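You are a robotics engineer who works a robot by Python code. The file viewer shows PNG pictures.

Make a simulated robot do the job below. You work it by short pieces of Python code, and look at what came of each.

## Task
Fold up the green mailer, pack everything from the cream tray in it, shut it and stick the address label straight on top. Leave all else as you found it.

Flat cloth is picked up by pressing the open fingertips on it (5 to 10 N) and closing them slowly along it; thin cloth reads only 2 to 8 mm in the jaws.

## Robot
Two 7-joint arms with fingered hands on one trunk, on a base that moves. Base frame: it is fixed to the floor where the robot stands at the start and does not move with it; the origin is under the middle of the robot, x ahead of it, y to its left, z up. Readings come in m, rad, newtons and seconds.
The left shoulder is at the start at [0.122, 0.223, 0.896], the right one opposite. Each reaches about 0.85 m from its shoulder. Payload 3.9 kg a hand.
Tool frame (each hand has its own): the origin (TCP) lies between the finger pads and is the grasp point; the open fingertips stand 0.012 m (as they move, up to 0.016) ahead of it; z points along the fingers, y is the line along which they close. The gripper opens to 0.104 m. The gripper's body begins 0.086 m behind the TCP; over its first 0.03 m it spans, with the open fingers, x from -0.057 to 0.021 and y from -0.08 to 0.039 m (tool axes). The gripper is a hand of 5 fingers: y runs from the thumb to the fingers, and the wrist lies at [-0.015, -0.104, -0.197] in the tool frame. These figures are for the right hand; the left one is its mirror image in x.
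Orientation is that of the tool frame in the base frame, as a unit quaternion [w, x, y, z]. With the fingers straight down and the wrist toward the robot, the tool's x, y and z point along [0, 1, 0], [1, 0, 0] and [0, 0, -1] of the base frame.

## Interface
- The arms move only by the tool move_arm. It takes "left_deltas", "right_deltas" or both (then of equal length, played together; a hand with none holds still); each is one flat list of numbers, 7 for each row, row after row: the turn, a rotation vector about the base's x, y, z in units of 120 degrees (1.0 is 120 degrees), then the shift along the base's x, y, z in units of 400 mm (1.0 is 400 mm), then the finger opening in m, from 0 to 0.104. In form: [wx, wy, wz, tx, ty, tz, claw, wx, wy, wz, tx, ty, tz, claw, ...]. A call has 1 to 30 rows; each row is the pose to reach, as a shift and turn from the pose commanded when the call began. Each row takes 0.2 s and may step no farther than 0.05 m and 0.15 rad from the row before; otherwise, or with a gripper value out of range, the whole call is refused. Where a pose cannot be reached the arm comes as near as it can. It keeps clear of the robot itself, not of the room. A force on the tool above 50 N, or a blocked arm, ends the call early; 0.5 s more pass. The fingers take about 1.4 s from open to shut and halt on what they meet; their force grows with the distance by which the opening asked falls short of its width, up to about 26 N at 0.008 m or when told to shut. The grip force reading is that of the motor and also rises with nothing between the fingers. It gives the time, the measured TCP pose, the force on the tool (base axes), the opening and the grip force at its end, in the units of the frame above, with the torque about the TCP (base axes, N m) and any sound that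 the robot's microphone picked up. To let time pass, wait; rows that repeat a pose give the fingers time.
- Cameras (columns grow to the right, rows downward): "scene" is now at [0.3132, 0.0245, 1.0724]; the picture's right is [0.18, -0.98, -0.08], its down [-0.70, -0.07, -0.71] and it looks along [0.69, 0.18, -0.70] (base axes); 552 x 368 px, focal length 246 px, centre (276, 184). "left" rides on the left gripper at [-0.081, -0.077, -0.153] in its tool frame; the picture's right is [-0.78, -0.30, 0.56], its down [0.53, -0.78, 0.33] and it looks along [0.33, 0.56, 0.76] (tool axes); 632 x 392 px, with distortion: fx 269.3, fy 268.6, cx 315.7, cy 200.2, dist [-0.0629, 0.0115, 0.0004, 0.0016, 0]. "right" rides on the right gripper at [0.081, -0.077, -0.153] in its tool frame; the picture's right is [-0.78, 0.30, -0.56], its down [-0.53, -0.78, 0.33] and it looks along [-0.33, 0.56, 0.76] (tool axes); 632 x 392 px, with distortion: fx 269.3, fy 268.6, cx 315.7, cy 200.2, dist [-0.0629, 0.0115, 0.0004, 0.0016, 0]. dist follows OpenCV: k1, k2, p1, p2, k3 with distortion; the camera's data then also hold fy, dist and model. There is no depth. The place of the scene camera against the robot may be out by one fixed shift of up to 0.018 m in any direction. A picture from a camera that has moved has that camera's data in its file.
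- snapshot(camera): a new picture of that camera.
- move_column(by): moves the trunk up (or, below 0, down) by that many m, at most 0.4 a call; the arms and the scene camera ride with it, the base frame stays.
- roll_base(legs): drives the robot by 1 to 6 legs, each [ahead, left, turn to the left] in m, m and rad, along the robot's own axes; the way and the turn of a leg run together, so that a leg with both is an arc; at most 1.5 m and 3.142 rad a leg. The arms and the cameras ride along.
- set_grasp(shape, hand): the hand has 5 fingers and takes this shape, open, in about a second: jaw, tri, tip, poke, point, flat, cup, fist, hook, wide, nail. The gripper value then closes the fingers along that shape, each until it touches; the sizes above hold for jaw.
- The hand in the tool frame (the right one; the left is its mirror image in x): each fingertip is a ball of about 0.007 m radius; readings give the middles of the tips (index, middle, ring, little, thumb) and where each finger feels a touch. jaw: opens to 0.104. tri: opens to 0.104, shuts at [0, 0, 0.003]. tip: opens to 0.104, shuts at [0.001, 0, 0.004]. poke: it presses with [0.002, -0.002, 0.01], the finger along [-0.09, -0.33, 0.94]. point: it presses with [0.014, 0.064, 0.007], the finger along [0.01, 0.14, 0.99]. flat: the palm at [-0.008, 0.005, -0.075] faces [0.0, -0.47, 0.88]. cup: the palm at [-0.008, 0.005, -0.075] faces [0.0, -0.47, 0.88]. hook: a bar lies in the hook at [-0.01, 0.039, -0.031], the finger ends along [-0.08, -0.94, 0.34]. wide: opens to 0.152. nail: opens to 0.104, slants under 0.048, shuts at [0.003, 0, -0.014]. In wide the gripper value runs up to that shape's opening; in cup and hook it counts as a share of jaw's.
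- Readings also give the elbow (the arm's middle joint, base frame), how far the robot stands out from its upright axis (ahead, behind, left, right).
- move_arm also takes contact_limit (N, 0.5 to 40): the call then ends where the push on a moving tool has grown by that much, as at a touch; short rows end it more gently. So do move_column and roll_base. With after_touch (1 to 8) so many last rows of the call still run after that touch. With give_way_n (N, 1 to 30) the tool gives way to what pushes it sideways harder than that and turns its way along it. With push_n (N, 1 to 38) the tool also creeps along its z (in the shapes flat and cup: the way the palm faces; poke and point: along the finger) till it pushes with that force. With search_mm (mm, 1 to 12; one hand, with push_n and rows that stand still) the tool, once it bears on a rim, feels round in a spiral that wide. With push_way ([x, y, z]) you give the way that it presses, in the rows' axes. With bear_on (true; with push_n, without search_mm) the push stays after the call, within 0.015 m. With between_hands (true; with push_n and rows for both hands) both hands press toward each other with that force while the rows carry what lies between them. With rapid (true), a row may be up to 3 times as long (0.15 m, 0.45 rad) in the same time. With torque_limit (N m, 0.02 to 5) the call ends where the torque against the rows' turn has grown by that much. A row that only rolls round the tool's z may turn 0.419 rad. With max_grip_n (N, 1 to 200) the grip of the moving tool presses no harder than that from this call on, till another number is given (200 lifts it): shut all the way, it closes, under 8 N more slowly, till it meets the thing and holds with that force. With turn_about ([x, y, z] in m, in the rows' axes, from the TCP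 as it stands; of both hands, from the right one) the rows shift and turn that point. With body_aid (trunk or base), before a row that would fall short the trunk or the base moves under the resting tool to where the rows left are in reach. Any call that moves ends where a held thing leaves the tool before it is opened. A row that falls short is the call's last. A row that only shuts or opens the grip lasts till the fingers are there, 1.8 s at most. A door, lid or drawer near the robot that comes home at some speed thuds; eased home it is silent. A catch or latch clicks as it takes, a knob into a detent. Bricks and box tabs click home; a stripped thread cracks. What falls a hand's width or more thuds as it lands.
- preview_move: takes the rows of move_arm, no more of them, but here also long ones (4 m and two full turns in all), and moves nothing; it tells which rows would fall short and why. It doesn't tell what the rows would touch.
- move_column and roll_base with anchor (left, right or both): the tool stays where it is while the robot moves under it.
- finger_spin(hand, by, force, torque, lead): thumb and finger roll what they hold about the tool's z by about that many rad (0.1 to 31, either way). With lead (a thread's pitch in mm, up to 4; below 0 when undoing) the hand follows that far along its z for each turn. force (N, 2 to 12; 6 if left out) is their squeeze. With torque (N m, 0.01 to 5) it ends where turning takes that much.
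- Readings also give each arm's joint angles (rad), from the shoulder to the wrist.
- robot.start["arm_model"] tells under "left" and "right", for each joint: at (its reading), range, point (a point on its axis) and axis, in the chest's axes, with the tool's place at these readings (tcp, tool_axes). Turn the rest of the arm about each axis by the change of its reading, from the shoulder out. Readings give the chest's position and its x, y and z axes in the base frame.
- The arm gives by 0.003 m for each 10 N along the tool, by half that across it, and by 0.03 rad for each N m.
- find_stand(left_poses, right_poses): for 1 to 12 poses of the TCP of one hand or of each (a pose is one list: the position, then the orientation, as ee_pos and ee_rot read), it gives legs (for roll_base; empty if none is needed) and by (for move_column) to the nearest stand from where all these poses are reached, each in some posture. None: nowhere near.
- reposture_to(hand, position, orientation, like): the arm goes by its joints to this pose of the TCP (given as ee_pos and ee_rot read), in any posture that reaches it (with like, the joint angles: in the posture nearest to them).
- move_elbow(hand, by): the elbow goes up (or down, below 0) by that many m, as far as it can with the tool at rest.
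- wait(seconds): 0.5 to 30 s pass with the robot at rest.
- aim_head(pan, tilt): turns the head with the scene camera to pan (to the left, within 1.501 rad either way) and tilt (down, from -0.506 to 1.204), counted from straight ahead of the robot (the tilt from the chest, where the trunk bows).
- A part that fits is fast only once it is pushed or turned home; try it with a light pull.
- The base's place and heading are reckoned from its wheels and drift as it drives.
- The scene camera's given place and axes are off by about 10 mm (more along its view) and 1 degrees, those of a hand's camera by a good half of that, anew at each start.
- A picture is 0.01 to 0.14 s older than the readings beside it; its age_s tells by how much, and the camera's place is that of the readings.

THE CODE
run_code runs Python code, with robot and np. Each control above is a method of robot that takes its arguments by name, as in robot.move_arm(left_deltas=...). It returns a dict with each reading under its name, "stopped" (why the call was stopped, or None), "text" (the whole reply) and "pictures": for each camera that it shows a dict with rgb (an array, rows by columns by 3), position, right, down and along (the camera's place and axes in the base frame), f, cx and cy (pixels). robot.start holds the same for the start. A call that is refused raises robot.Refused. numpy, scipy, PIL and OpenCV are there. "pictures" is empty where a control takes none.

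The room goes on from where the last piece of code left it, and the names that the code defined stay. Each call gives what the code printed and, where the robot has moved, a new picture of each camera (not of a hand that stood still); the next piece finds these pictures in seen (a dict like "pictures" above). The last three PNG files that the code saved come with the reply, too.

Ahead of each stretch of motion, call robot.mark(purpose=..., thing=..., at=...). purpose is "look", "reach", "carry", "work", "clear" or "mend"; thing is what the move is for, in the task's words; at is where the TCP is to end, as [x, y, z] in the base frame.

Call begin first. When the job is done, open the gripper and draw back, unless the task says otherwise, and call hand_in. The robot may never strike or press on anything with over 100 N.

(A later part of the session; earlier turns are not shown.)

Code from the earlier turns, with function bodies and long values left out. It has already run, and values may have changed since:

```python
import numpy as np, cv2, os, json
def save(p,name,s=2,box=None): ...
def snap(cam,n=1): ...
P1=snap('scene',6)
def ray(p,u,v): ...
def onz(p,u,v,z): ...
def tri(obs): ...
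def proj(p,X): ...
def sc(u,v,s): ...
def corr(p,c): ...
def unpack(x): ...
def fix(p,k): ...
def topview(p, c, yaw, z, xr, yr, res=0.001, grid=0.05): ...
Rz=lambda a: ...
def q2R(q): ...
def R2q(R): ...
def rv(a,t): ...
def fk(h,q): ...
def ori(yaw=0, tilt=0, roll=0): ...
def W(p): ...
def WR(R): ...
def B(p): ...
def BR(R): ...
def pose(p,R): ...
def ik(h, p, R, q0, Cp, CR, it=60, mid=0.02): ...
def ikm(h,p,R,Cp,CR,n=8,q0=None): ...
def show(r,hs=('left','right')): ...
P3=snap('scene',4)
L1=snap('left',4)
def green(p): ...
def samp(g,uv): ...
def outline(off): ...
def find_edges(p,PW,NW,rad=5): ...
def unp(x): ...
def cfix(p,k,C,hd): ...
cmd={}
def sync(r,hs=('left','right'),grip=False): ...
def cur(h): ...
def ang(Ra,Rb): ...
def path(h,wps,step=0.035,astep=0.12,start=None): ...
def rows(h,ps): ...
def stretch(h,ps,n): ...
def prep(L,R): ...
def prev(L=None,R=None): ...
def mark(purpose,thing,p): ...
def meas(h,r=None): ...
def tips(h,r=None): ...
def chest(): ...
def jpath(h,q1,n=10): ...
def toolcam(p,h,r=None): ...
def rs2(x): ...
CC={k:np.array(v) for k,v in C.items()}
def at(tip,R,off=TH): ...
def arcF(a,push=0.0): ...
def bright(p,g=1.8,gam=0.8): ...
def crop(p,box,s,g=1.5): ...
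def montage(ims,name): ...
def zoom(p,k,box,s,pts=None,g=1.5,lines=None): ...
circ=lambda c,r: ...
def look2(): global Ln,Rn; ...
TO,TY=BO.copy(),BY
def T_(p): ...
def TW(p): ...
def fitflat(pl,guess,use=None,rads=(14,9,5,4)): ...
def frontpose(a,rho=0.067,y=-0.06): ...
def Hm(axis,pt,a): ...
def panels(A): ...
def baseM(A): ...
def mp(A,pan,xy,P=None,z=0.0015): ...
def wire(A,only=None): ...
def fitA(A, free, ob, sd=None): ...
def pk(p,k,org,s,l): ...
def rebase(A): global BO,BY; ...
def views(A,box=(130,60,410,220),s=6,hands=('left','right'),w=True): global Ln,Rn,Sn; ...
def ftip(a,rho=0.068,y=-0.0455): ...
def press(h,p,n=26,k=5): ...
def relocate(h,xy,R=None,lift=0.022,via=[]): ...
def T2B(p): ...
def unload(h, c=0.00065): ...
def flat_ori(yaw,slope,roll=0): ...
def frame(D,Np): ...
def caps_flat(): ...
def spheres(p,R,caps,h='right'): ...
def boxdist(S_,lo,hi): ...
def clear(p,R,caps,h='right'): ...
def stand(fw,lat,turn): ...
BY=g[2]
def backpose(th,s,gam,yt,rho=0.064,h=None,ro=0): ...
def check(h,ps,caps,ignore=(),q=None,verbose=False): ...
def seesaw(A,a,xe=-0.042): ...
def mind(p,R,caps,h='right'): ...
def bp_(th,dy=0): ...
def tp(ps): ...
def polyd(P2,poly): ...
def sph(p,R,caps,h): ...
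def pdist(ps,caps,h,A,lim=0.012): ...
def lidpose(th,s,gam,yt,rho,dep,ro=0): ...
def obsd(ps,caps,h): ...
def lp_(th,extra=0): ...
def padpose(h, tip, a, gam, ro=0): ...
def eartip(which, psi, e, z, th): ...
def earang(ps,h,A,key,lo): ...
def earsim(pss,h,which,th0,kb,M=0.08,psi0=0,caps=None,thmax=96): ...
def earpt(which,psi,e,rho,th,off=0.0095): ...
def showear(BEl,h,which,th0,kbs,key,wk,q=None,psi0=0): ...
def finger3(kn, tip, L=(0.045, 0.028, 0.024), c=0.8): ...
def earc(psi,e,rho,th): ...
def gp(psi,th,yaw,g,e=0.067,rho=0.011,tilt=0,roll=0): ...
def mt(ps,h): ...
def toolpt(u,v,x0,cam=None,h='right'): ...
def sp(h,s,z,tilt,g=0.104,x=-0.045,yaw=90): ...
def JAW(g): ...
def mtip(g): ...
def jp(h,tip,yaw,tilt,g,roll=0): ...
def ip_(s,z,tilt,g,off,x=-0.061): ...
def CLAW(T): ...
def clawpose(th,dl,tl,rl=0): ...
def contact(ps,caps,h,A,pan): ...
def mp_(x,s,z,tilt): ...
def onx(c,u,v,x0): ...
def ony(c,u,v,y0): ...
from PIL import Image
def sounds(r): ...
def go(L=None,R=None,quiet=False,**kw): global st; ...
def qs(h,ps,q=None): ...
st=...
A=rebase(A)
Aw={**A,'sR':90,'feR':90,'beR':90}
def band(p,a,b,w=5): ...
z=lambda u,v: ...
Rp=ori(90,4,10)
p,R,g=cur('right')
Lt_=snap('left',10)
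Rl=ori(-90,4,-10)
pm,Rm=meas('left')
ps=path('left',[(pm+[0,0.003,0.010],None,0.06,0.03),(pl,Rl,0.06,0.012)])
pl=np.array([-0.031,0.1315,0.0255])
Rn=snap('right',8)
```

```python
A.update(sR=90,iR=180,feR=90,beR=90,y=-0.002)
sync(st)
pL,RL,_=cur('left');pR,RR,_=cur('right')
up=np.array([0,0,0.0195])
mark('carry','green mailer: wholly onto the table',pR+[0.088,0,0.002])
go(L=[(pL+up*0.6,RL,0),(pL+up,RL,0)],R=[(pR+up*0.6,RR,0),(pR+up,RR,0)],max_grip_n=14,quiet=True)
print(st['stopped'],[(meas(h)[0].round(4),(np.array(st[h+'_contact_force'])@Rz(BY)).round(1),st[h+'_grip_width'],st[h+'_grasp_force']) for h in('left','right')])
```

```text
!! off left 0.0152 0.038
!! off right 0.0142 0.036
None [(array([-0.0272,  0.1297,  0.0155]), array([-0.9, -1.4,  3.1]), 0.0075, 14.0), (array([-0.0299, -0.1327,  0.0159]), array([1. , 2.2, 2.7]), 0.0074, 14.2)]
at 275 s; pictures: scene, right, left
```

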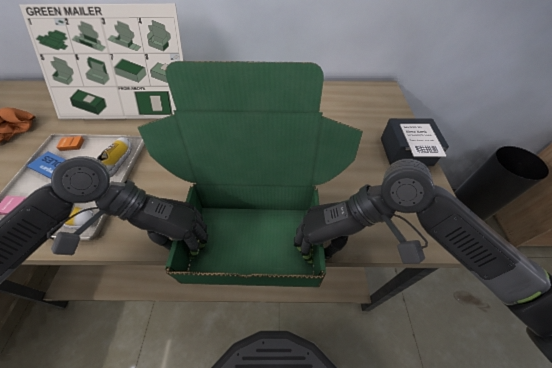

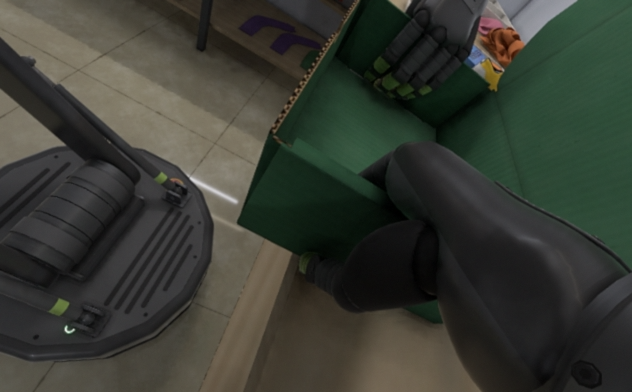

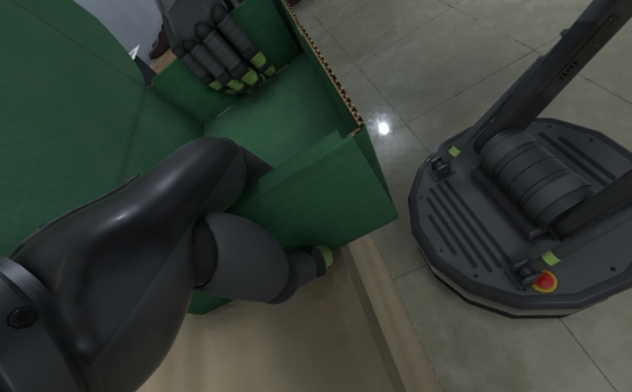

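```python
sync(st)
for h in cmd: cmd[h][0]=cmd[h][0]-np.array([0,0,0.0015])
pL,RL,_=cur('left');pR,RR,_=cur('right')
D=[np.array(d) for d in [(0.003,0,0.007),(0.018,0,0.010),(0.044,0,0.010),(0.070,0,0.009),(0.085,0,0.005),(0.088,0,0.0)]]
go(L=[(pL+d,RL,0) for d in D],R=[(pR+d,RR,0) for d in D])
A2={**A,'x':0.088}
views(A2,box=(130,20,450,280),s=4)
```

```text
t 276.3 stopped None
left B [0.0604 0.1314 0.0164] F [-2.2 -0.   5.5] M [0.27, -0.7, -0.11] w 0.0084 gf 14.6 wide q [0.724, 0.674, -0.632, 1.599, 1.574, -1.531, -0.969] el [-0.16  0.37  0.15]
right B [ 0.0547 -0.1333  0.0161] F [-2.4 -0.1  7. ] M [0.19, -0.66, 0.17] w 0.0082 gf 13.6 wide q [0.721, 0.552, -0.693, 1.681, 1.45, -1.459, -0.768] el [-0.14 -0.43  0.13]
  >> left_touch: [[-0.0063, 0.007, 0.003], [0.011, 0.0075, 0.0027], [0.0285, 0.0077, 0.0007], -, [-0.0024, -0.0024, 0.0033]]
  >> right_touch: [[0.0058, 0.0049, 0.0033], [-0.0121, 0.0056, 0.0041], [-0.027, 0.0051, -0.0011], [-0.043, 0.0061, -0.0129], [0.0021, -0.0032, 0.0029]]
  >> left joints allow a turn about the tool's z of: [2.269, -3.491]
  >> right joints allow a turn about the tool's z of: [1.92, -2.443]
at 276 s; pictures: scene, right, left, a.png, b.png, c.png
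```

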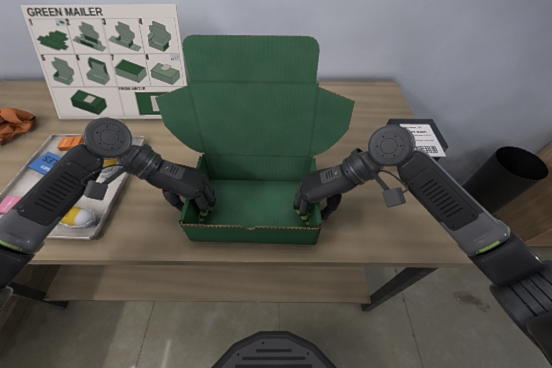

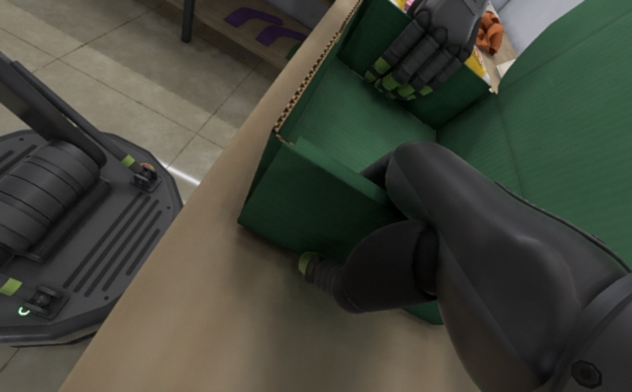

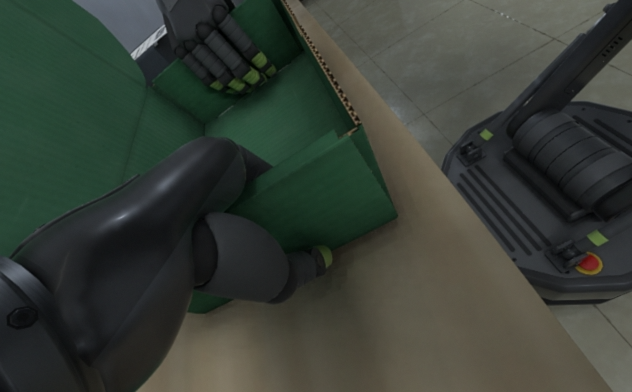

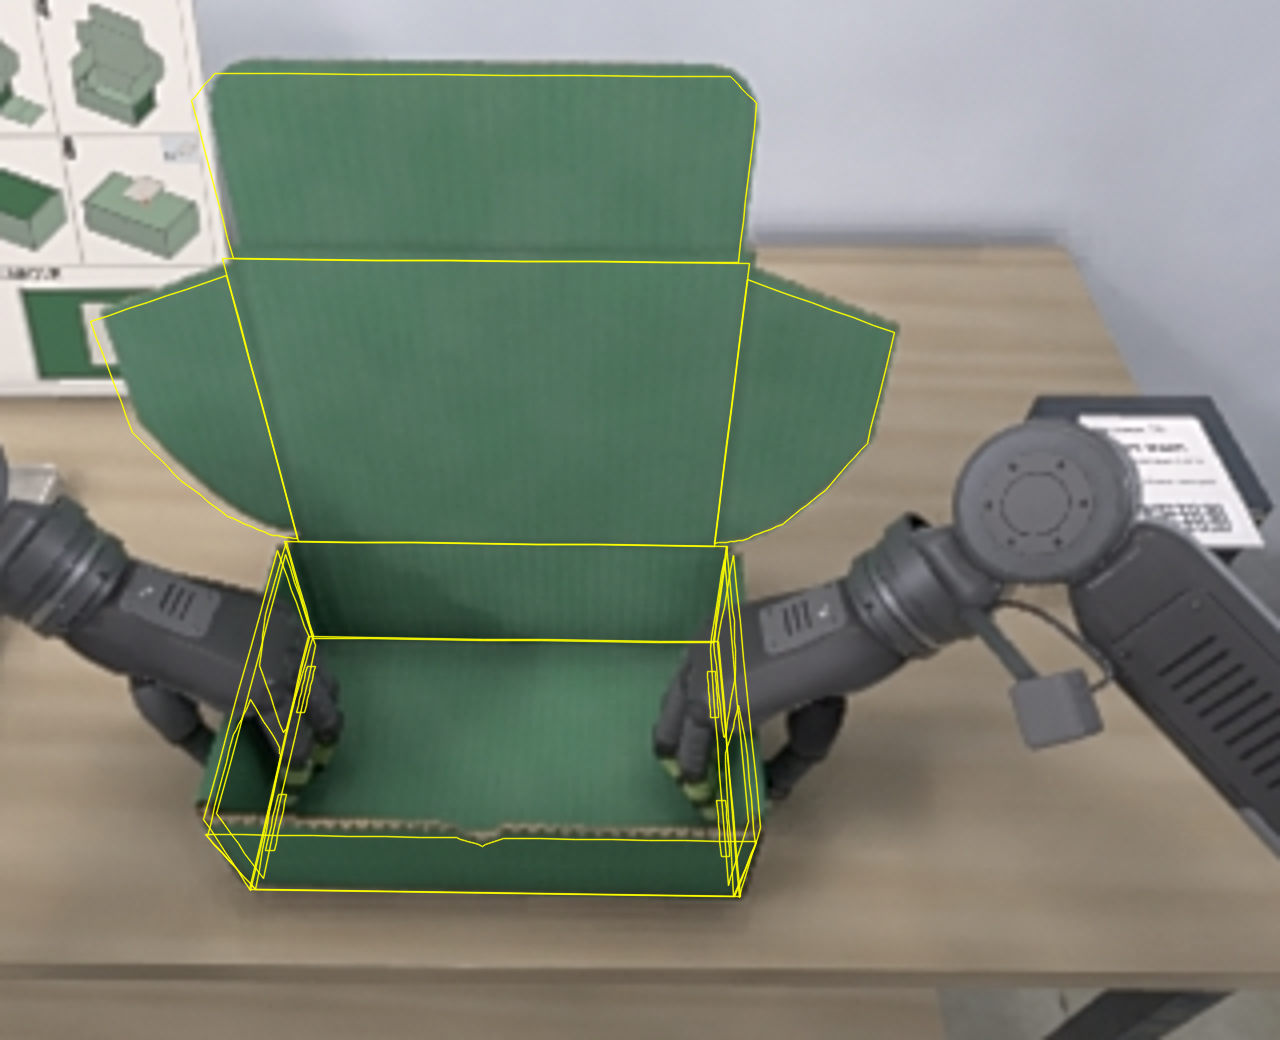

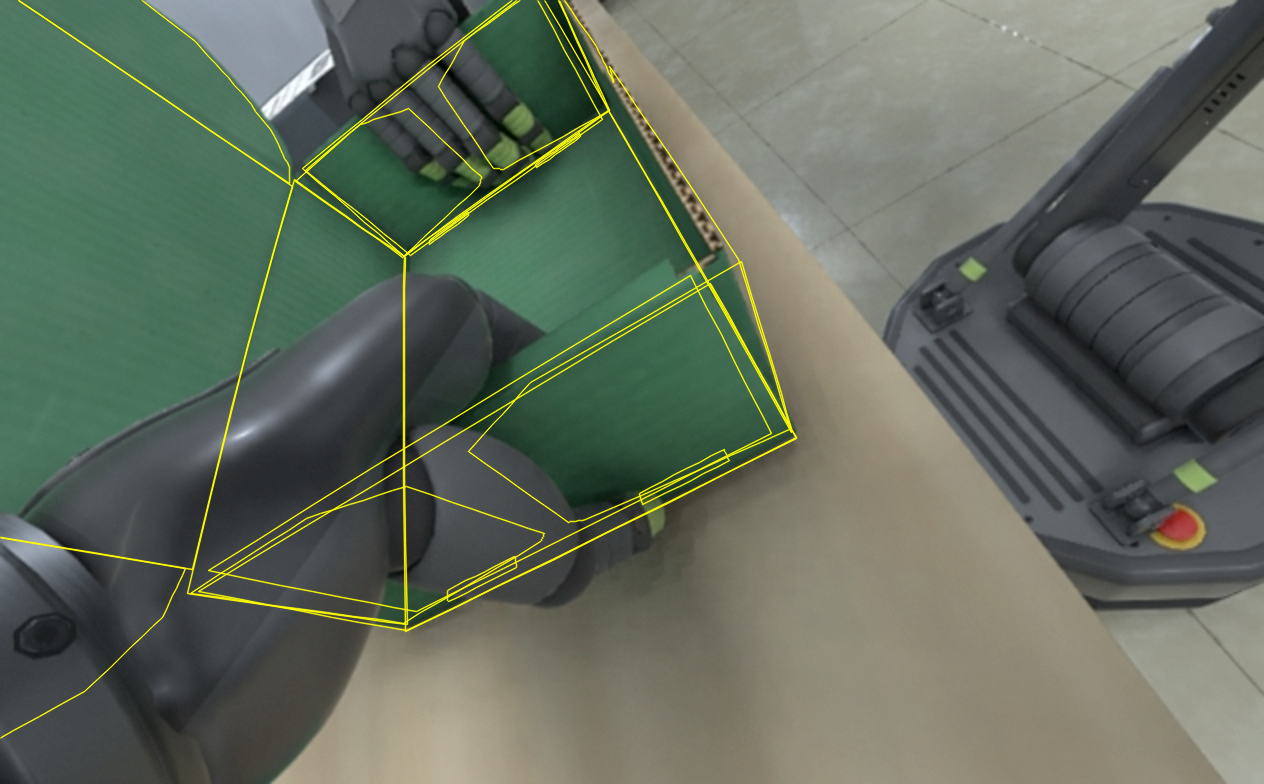

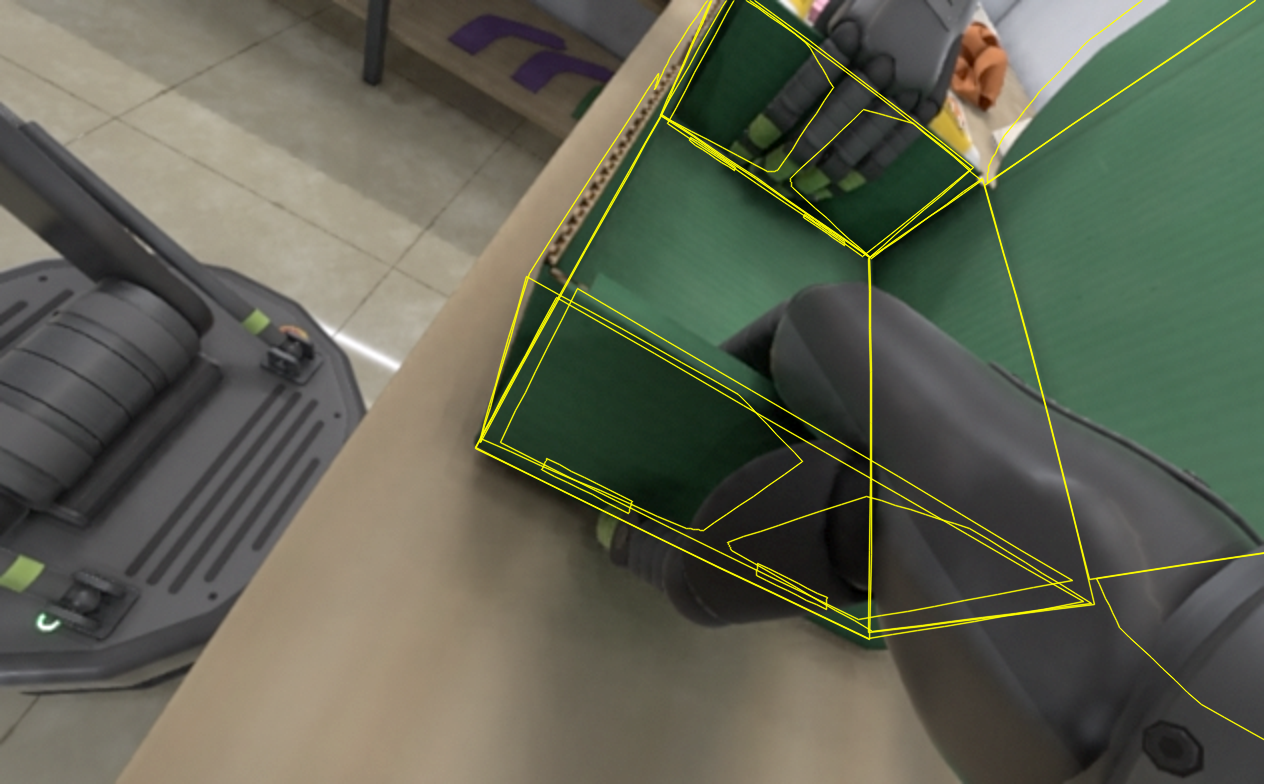

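```python
A=rebase({**A,'x':0.088,'y':-0.003,'yaw':-0.3})
cand={}
def scan(n,v):
    if isinstance(v,dict) and 'rgb' in v and 'position' in v: cand[n]=v
    elif isinstance(v,dict):
        for k,w in v.items():
            if isinstance(w,dict): scan(n+'.'+str(k),w)
for n,v in list(globals().items()):
    if n not in('cand','v'): scan(n,v)
scan('start',robot.start)
seenpos=[]
for n,v in cand.items():
    k='scene' if v['rgb'].shape[1]==552 else 'hand'
    c=TW([0,0.48,0.02]);d=c-np.array(v['position']);zc=d@np.array(v['along'])
    if zc>0:
        u=v['cx']+v['f']*d@np.array(v['right'])/zc;w=v['cy']+v['f']*d@np.array(v['down'])/zc
        if 0<u<v['rgb'].shape[1] and 0<w<v['rgb'].shape[0]: print(n,k,T_(v['position']).round(2),round(u),round(w),round(np.linalg.norm(d),2))
```

```text
box in table frame [-0.0963 -0.0084  0.    ] -0.7
seen.scene scene [-0.42 -0.05  0.53] 82 171 0.85
seen.right hand [-0.19 -0.23  0.17] 440 30 0.75
P1 scene [-0.33 -0.04  0.32] 162 215 0.68
cams.P1 scene [-0.33 -0.04  0.32] 162 215 0.68
cc.P1 scene [-0.3  -0.04  0.3 ] 150 217 0.66
P2 scene [-0.49  0.03  0.6 ] 207 305 0.88
P3 scene [-0.38  0.    0.53] 91 184 0.8
L1 hand [-0.03  0.16  0.44] 301 374 0.53
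Rn hand [-0.19 -0.23  0.17] 440 30 0.75
Sn scene [-0.42 -0.05  0.53] 82 171 0.85
tc hand [-0.58 -0.11 -0.94] 175 83 1.27
Sq scene [-0.4  -0.06  0.51] 67 172 0.83
Rn2 hand [-0.03 -0.45  0.14] 292 161 0.93
Rmid hand [-0.3  -0.25  0.27] 375 49 0.83
at 276 s; pictures: none, as the robot has not moved
```

```python
print(CC.keys())
crop(P1,(40,130,260,300),6,1.2).save('a.png')
crop(P3,(0,130,170,270),7,1.2).save('b.png')
crop(L1,(160,240,460,392),5,1.4).save('c.png')
```

```text
dict_keys(['scene', 'left', 'right'])
at 276 s; pictures: a.png, b.png, c.png
```

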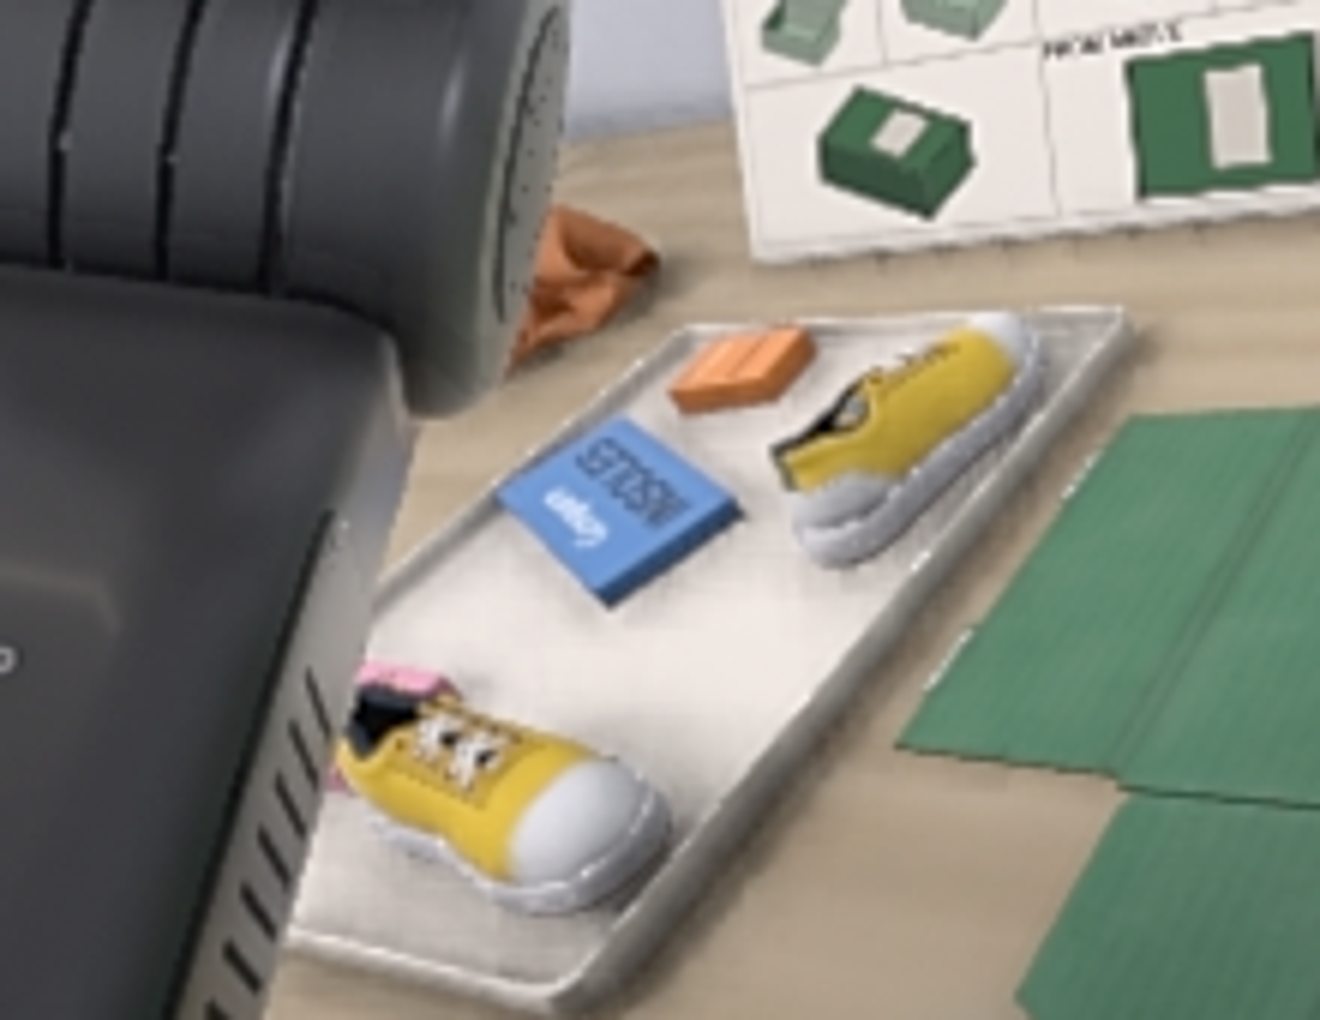

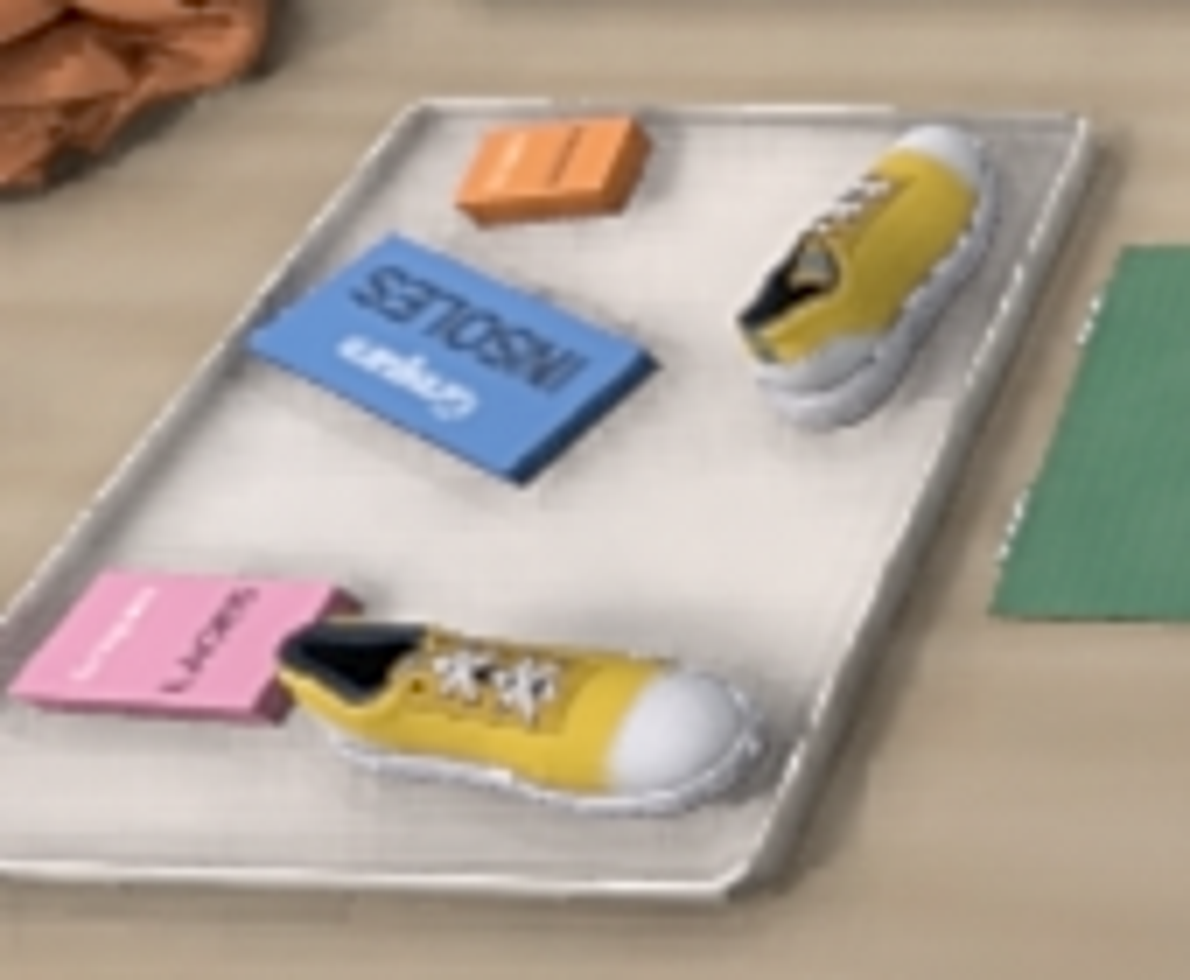

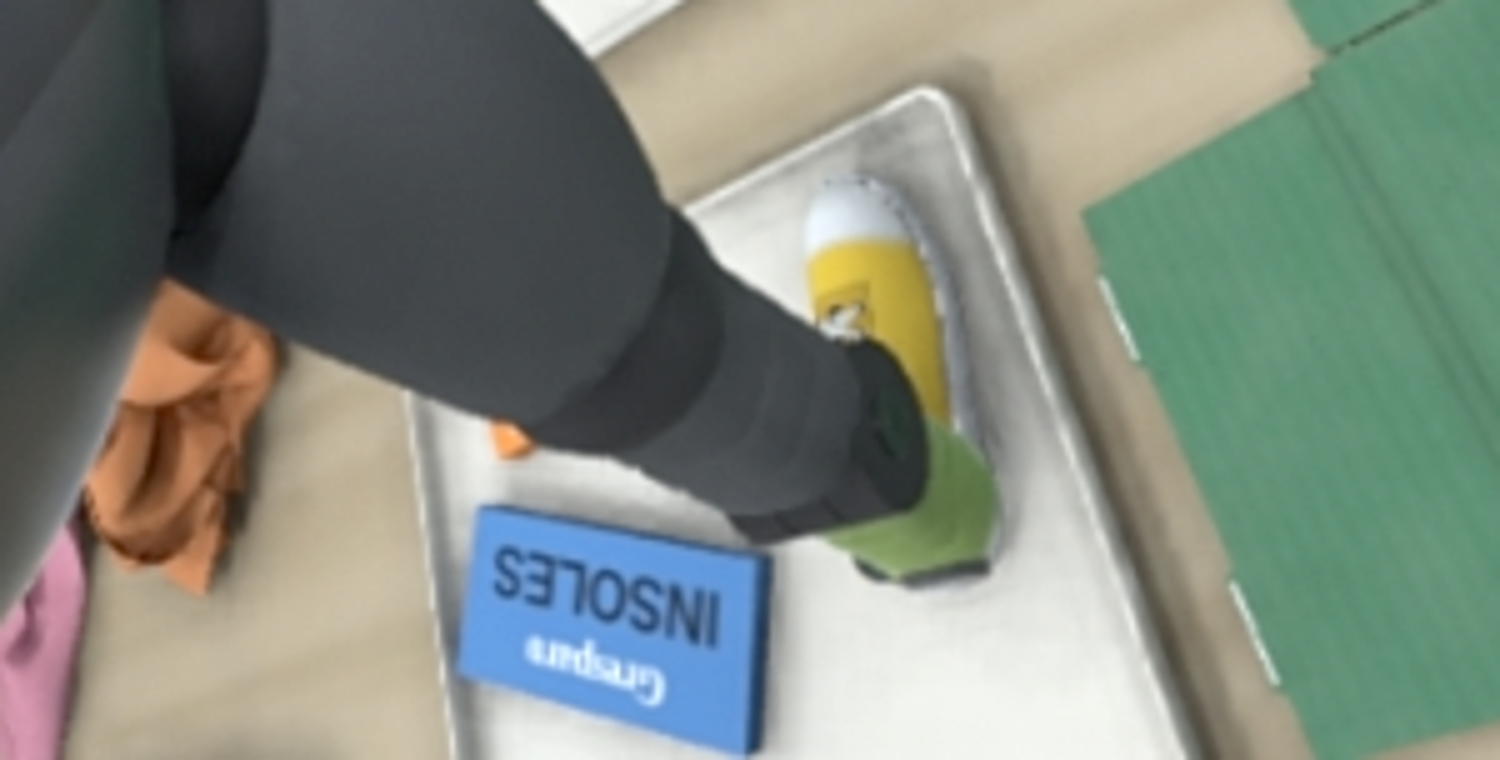

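```python
p3=fix(P3,'scene');p1=fix(P1,'scene');l1=fix(L1,'left')
u3=lambda u,v:(p3,u/7,130+v/7);u1=lambda u,v:(p1,40+u/6,130+v/6);ul=lambda u,v:(l1,160+u/5,240+v/5)
Z0=TO[2]
print('blue')
for a,b,c in zip([(393,233),(651,351),(505,471),(243,341)],[(621,416),(735,497),(598,592),(497,493)],[(478,510),(757,556),(745,755),(456,677)]):
    X,e=tri([u3(*a),u1(*b),ul(*c)]);print(T_(X).round(4),e)
print('orange')
for a,b in zip([(484,127),(633,116),(603,188),(455,200)],[(718,336),(803,325),(755,375),(668,389)]):
    X,e=tri([u3(*a),u1(*b)]);print(T_(X).round(4),e,T_(onz(*u3(*a),Z0+0.022)).round(4))
def vh(top,bot,zb=0.003):
    b=onz(*u3(*bot),Z0+zb);o,d=ray(*u3(*top));s=((b-o)[:2]@d[:2])/(d[:2]@d[:2]);return round((o+s*d)[2]-Z0,4),T_(b).round(4)
print('heights',vh((505,471),(520,487)),vh((651,351),(662,366)),vh((603,188),(622,210)),vh((455,200),(473,226)),vh((257,710),(277,723)),vh((336,584),(360,607)))
print('pink',[T_(onz(*u3(*a),Z0+0.016)).round(4) for a in [(103,571),(336,584),(257,710),(10,690)]])
print('heelB top',T_(tri([u3(740,322),u1(772,448)])[0]).round(4))
Image.fromarray(topview(p3,TO,TY,Z0+0.012,(-0.2,0.2),(0.30,0.68),res=0.0004)).save('a.png')
Image.fromarray(topview(p1,TO,TY,Z0+0.012,(-0.2,0.2),(0.30,0.68),res=0.0004)).save('b.png')
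Image.fromarray(topview(l1,TO,TY,Z0+0.012,(-0.2,0.2),(0.30,0.68),res=0.0004)).save('c.png')
```

```text
blue
[0.0739 0.5759 0.0164] [0.0018, 0.0034, 0.0016]
[0.02   0.4553 0.0146] [0.0015, 0.0037, 0.0025]
[-0.0333  0.4798  0.0154] [0.0008, 0.0024, 0.0017]
[0.0215 0.6014 0.0167] [0.0017, 0.0027, 0.001]
orange
[0.1237 0.5599 0.0232] [0.0003, 0.0003] [0.1252 0.5613 0.022 ]
[0.122  0.4984 0.0288] [0.002, 0.002] [0.1312 0.5054 0.022 ]
[0.0804 0.4891 0.0322] [0.0023, 0.0023] [0.0925 0.4995 0.022 ]
[0.0811 0.5486 0.0257] [0.0017, 0.0017] [0.0864 0.5529 0.022 ]
heights (np.float64(0.012), array([-0.031 ,  0.4833,  0.003 ])) (np.float64(0.0111), array([0.0217, 0.4571, 0.003 ])) (np.float64(0.0154), array([0.0985, 0.5065, 0.003 ])) (np.float64(0.0162), array([0.0902, 0.5609, 0.003 ])) (np.float64(0.0116), array([-0.12  ,  0.5168,  0.003 ])) (np.float64(0.0158), array([-0.0783,  0.5132,  0.003 ]))
pink [array([-0.0721,  0.5913,  0.016 ]), array([-0.0771,  0.5122,  0.016 ]), array([-0.1218,  0.512 ,  0.016 ]), array([-0.1149,  0.5933,  0.016 ])]
heelB top [-0.005   0.3863  0.0605]
at 276 s; pictures: a.png, b.png, c.png
```

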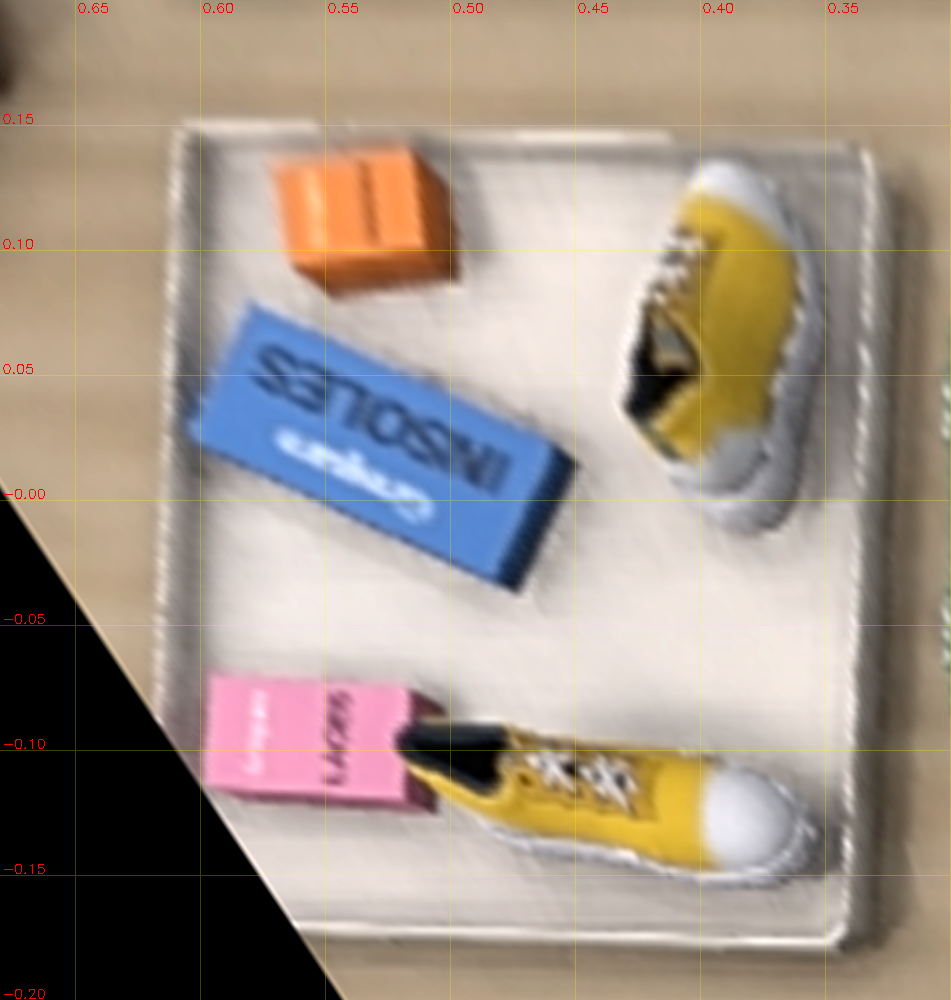

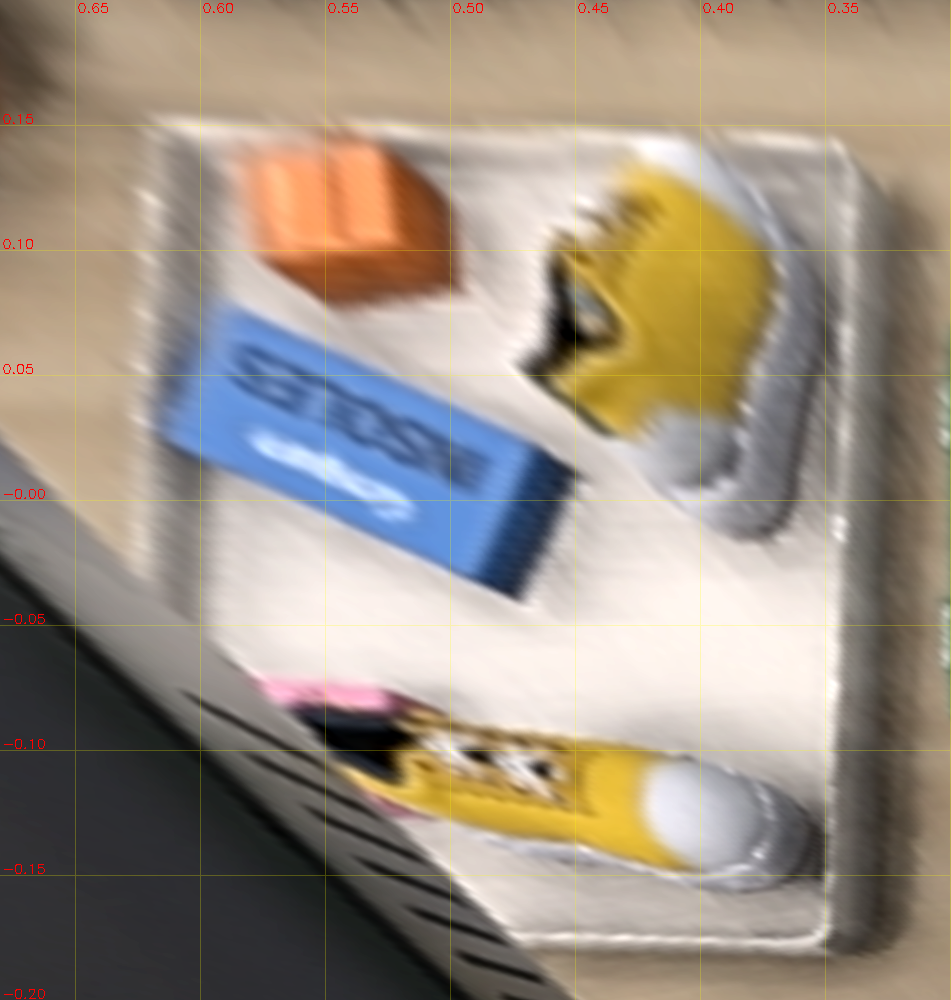

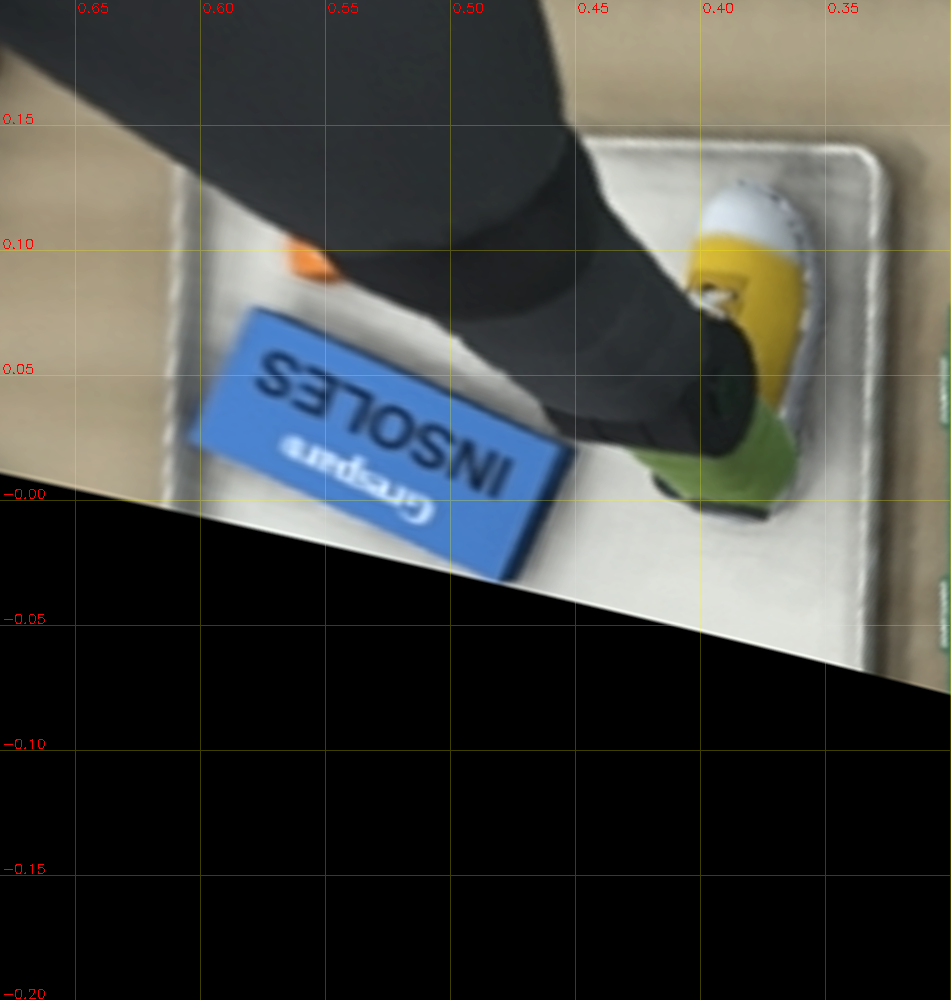

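```python
sync(st)
for h in cmd: cmd[h][0]=cmd[h][0]-np.array([0,0,0.003])
print(meas('left')[0],meas('right')[0],mtip(0.075))
gw=0.075
def mirror(p,R):
    My=np.diag([1,-1,1.]);return My@p,My@R@np.diag([-1,1,1.])
def wp(h,x,y,z,yaw=8,roll=78,g=gw):
    R=ori(yaw,0,roll);p=at([x,y,z],R,mtip(g))
    if h=='left':p,R=mirror(p,R)
    return p,R,g
WS=[(0.124,-0.180,0,84,-1,10),(0.088,-0.179,8,90,2,10),(0.058,-0.170,35,90,3,8),(0.043,-0.151,58,89,2,4),(0.042,-0.128,88,86,0,0),(0.050,-0.106,116,84,-1,-3),(0.062,-0.090,137,84,-2,-6),(0.076,-0.079,153,84,-3,-8)]
ZW=0.135
def wingang(ps,h,b,lid):
    # largest wing angle that the hand forces
    n='w'+h[0].upper()
    for w in range(175,-20,-1):
        d=pdist(ps,JAW(ps[2]),h,{**A,'b':b,'lid':lid,n:w},0.002)
        if n in d and d[n][0]<0 and d[n][2]=='-': return w+1,d[n][1]
for x,y,w,b,l,yw in WS:
    q_=wp('right',x,y,ZW,yw);print((x,y),q_[0].round(3),wingang(q_,'right',b,l),{k:v for k,v in pdist(q_,JAW(gw),'right',{**A,'b':b,'lid':l,'wR':w},0.015).items() if k!='wR'})
pm,Rm=meas('right')
relR=path('right',[(pm+[0,0,0.002],None,0.04,0.03),(pm+[-0.002,0,0.035],ori(88,4,7),0.06),(pm+[-0.006,-0.004,0.085],ori(78,4,12),gw)])
toW=path('right',[([-0.025,-0.185,0.125],ori(48,3,42),gw),([0.02,-0.235,0.14],ori(22,0,68),gw),wp('right',0.118,-0.222,ZW,10),wp('right',0.124,-0.180,ZW,10)],start=relR[-1],astep=0.14,step=0.04)
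for q_ in relR+toW: print(q_[0].round(3),pdist(q_,JAW(q_[2]),'right',A),obsd(q_,JAW(q_[2]),'right'))
stW=path('right',[wp('right',x,y,ZW,yw) for x,y,w,b,l,yw in WS[1:]],start=toW[-1],step=0.03)
r=prev(R=relR+toW+stW) if len(relR+toW+stW)<=30 else prev(R=(relR+toW)[1::2]+stW)
```

```text
[-0.0283  0.1343  0.0164] [-0.0327 -0.1305  0.0161] [-0.011   0.0445  0.004 ]
(0.124, -0.18) [ 0.08  -0.189  0.147] (-11, 2.9) {}
(0.088, -0.179) [ 0.044 -0.188  0.147] (6, 2.9) {}
(0.058, -0.17) [ 0.014 -0.178  0.147] (40, 2.9) {}
(0.043, -0.151) [-0.001 -0.156  0.147] (70, 2.9) {}
(0.042, -0.128) [-0.002 -0.13   0.147] (96, 2.9) {}
(0.05, -0.106) [ 0.005 -0.105  0.147] (119, 2.9) {}
(0.062, -0.09) [ 0.018 -0.087  0.147] (139, 2.9) {}
(0.076, -0.079) [ 0.032 -0.074  0.147] (157, 5.9) {'lid': (13.3, 6.9, '+')}
[-0.033 -0.13   0.018] {'base': (5.8, 5.9, '+'), 'feR': (7.9, 0.0, '+'), 'beR': (5.8, 9.0, '+'), 'sR': (3.3, 17.0, '+'), 'iR': (1.0, 17.0, '-')} {'table': (5.1, 12.9)}
[-0.035 -0.13   0.051] {} {}
[-0.037 -0.132  0.076] {} {}
[-0.039 -0.134  0.101] {} {}
[-0.036 -0.143  0.105] {} {}
[-0.034 -0.151  0.109] {} {}
[-0.032 -0.16   0.113] {} {}
[-0.03  -0.168  0.117] {} {}
[-0.027 -0.177  0.121] {} {}
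[-0.025 -0.185  0.125] {} {}
[-0.016 -0.195  0.128] {} {}
[-0.007 -0.205  0.131] {} {}
[ 0.002 -0.215  0.134] {} {}
[ 0.011 -0.225  0.137] {} {}
[ 0.02  -0.235  0.14 ] {} {}
[ 0.047 -0.233  0.143] {} {}
[ 0.074 -0.231  0.147] {} {}
[ 0.077 -0.21   0.147] {'wR': (11.9, 2.9, '-')} {}
[ 0.08  -0.189  0.147] {} {}
preview 28 every row is in reach
right fingertips at the last pose, as now bent (base frame): [[0.564, 0.142, 0.933], [0.565, 0.138, 0.918], [0.567, 0.133, 0.903], [0.57, 0.118, 0.889], [0.546, 0.136, 0.931]]
at 276 s; pictures: scene
```

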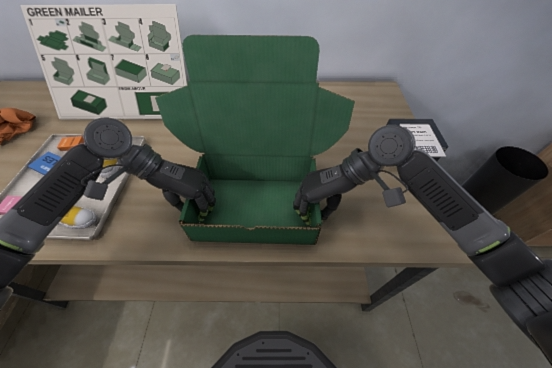

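```python
p,R,g=cur('left')
mark('work','green mailer: hold it down by the left wall',p)
go(L=[(p-[0,0,0.003],R,0)]*4,push_n=28,push_way=[0,0,-1],bear_on=True,max_grip_n=20,quiet=True)
print(st['stopped'],meas('left')[0],st['left_contact_force'],meas('right')[0],st['right_contact_force'])
mark('clear','green mailer: right wall',relR[-1][0])
go(R=relR,max_grip_n=200,quiet=True);print(st['stopped'],meas('right')[0],st['right_contact_force'])
if not st['stopped']:
    sync(st,['right'])
    toW=path('right',[([-0.025,-0.185,0.125],ori(48,3,42),gw),([0.02,-0.235,0.14],ori(22,0,68),gw),wp('right',0.118,-0.222,ZW,10),wp('right',0.126,-0.182,ZW,10)],astep=0.145,step=0.04)
    mark('reach','green mailer: right lid wing',toW[-1][0]);go(R=toW);print(tips('right').round(4))
views(A,box=(130,20,450,280),s=4,hands=('right',))
```

```text
None [-0.029   0.132   0.0118] [-8.0, -2.5, 27.6] [-0.0326 -0.1295  0.0135] [1.6, 3.0, 1.4]
None [-0.0393 -0.1335  0.101 ] [0.0, -0.3, -0.6]
t 283.3 stopped None
right B [ 0.0847 -0.1933  0.148 ] F [-0.7  0.2 -0.4] M [0.02, 0.02, -0.03] w 0.0757 gf 0.2 wide q [0.487, 0.583, -0.195, 1.539, 1.817, -1.004, 0.323] el [-0.28 -0.45  0.11]
  >> left_still pressing with: 28
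  >> left_touch: [[-0.0056, 0.0077, 0.0035], [0.0132, 0.0057, 0.0051], [0.0289, 0.0079, 0.0038], -, [-0.0033, -0.003, 0.0015]]
  >> right joints allow a turn about the tool's z of: [2.443, -1.571]
[[ 0.1283 -0.1804  0.1533]
 [ 0.1272 -0.1845  0.1373]
 [ 0.1301 -0.1904  0.12  ]
 [ 0.1343 -0.2071  0.11  ]
 [ 0.0395 -0.1981  0.1483]]
at 283 s; pictures: scene, right, left, a.png, c.png
```

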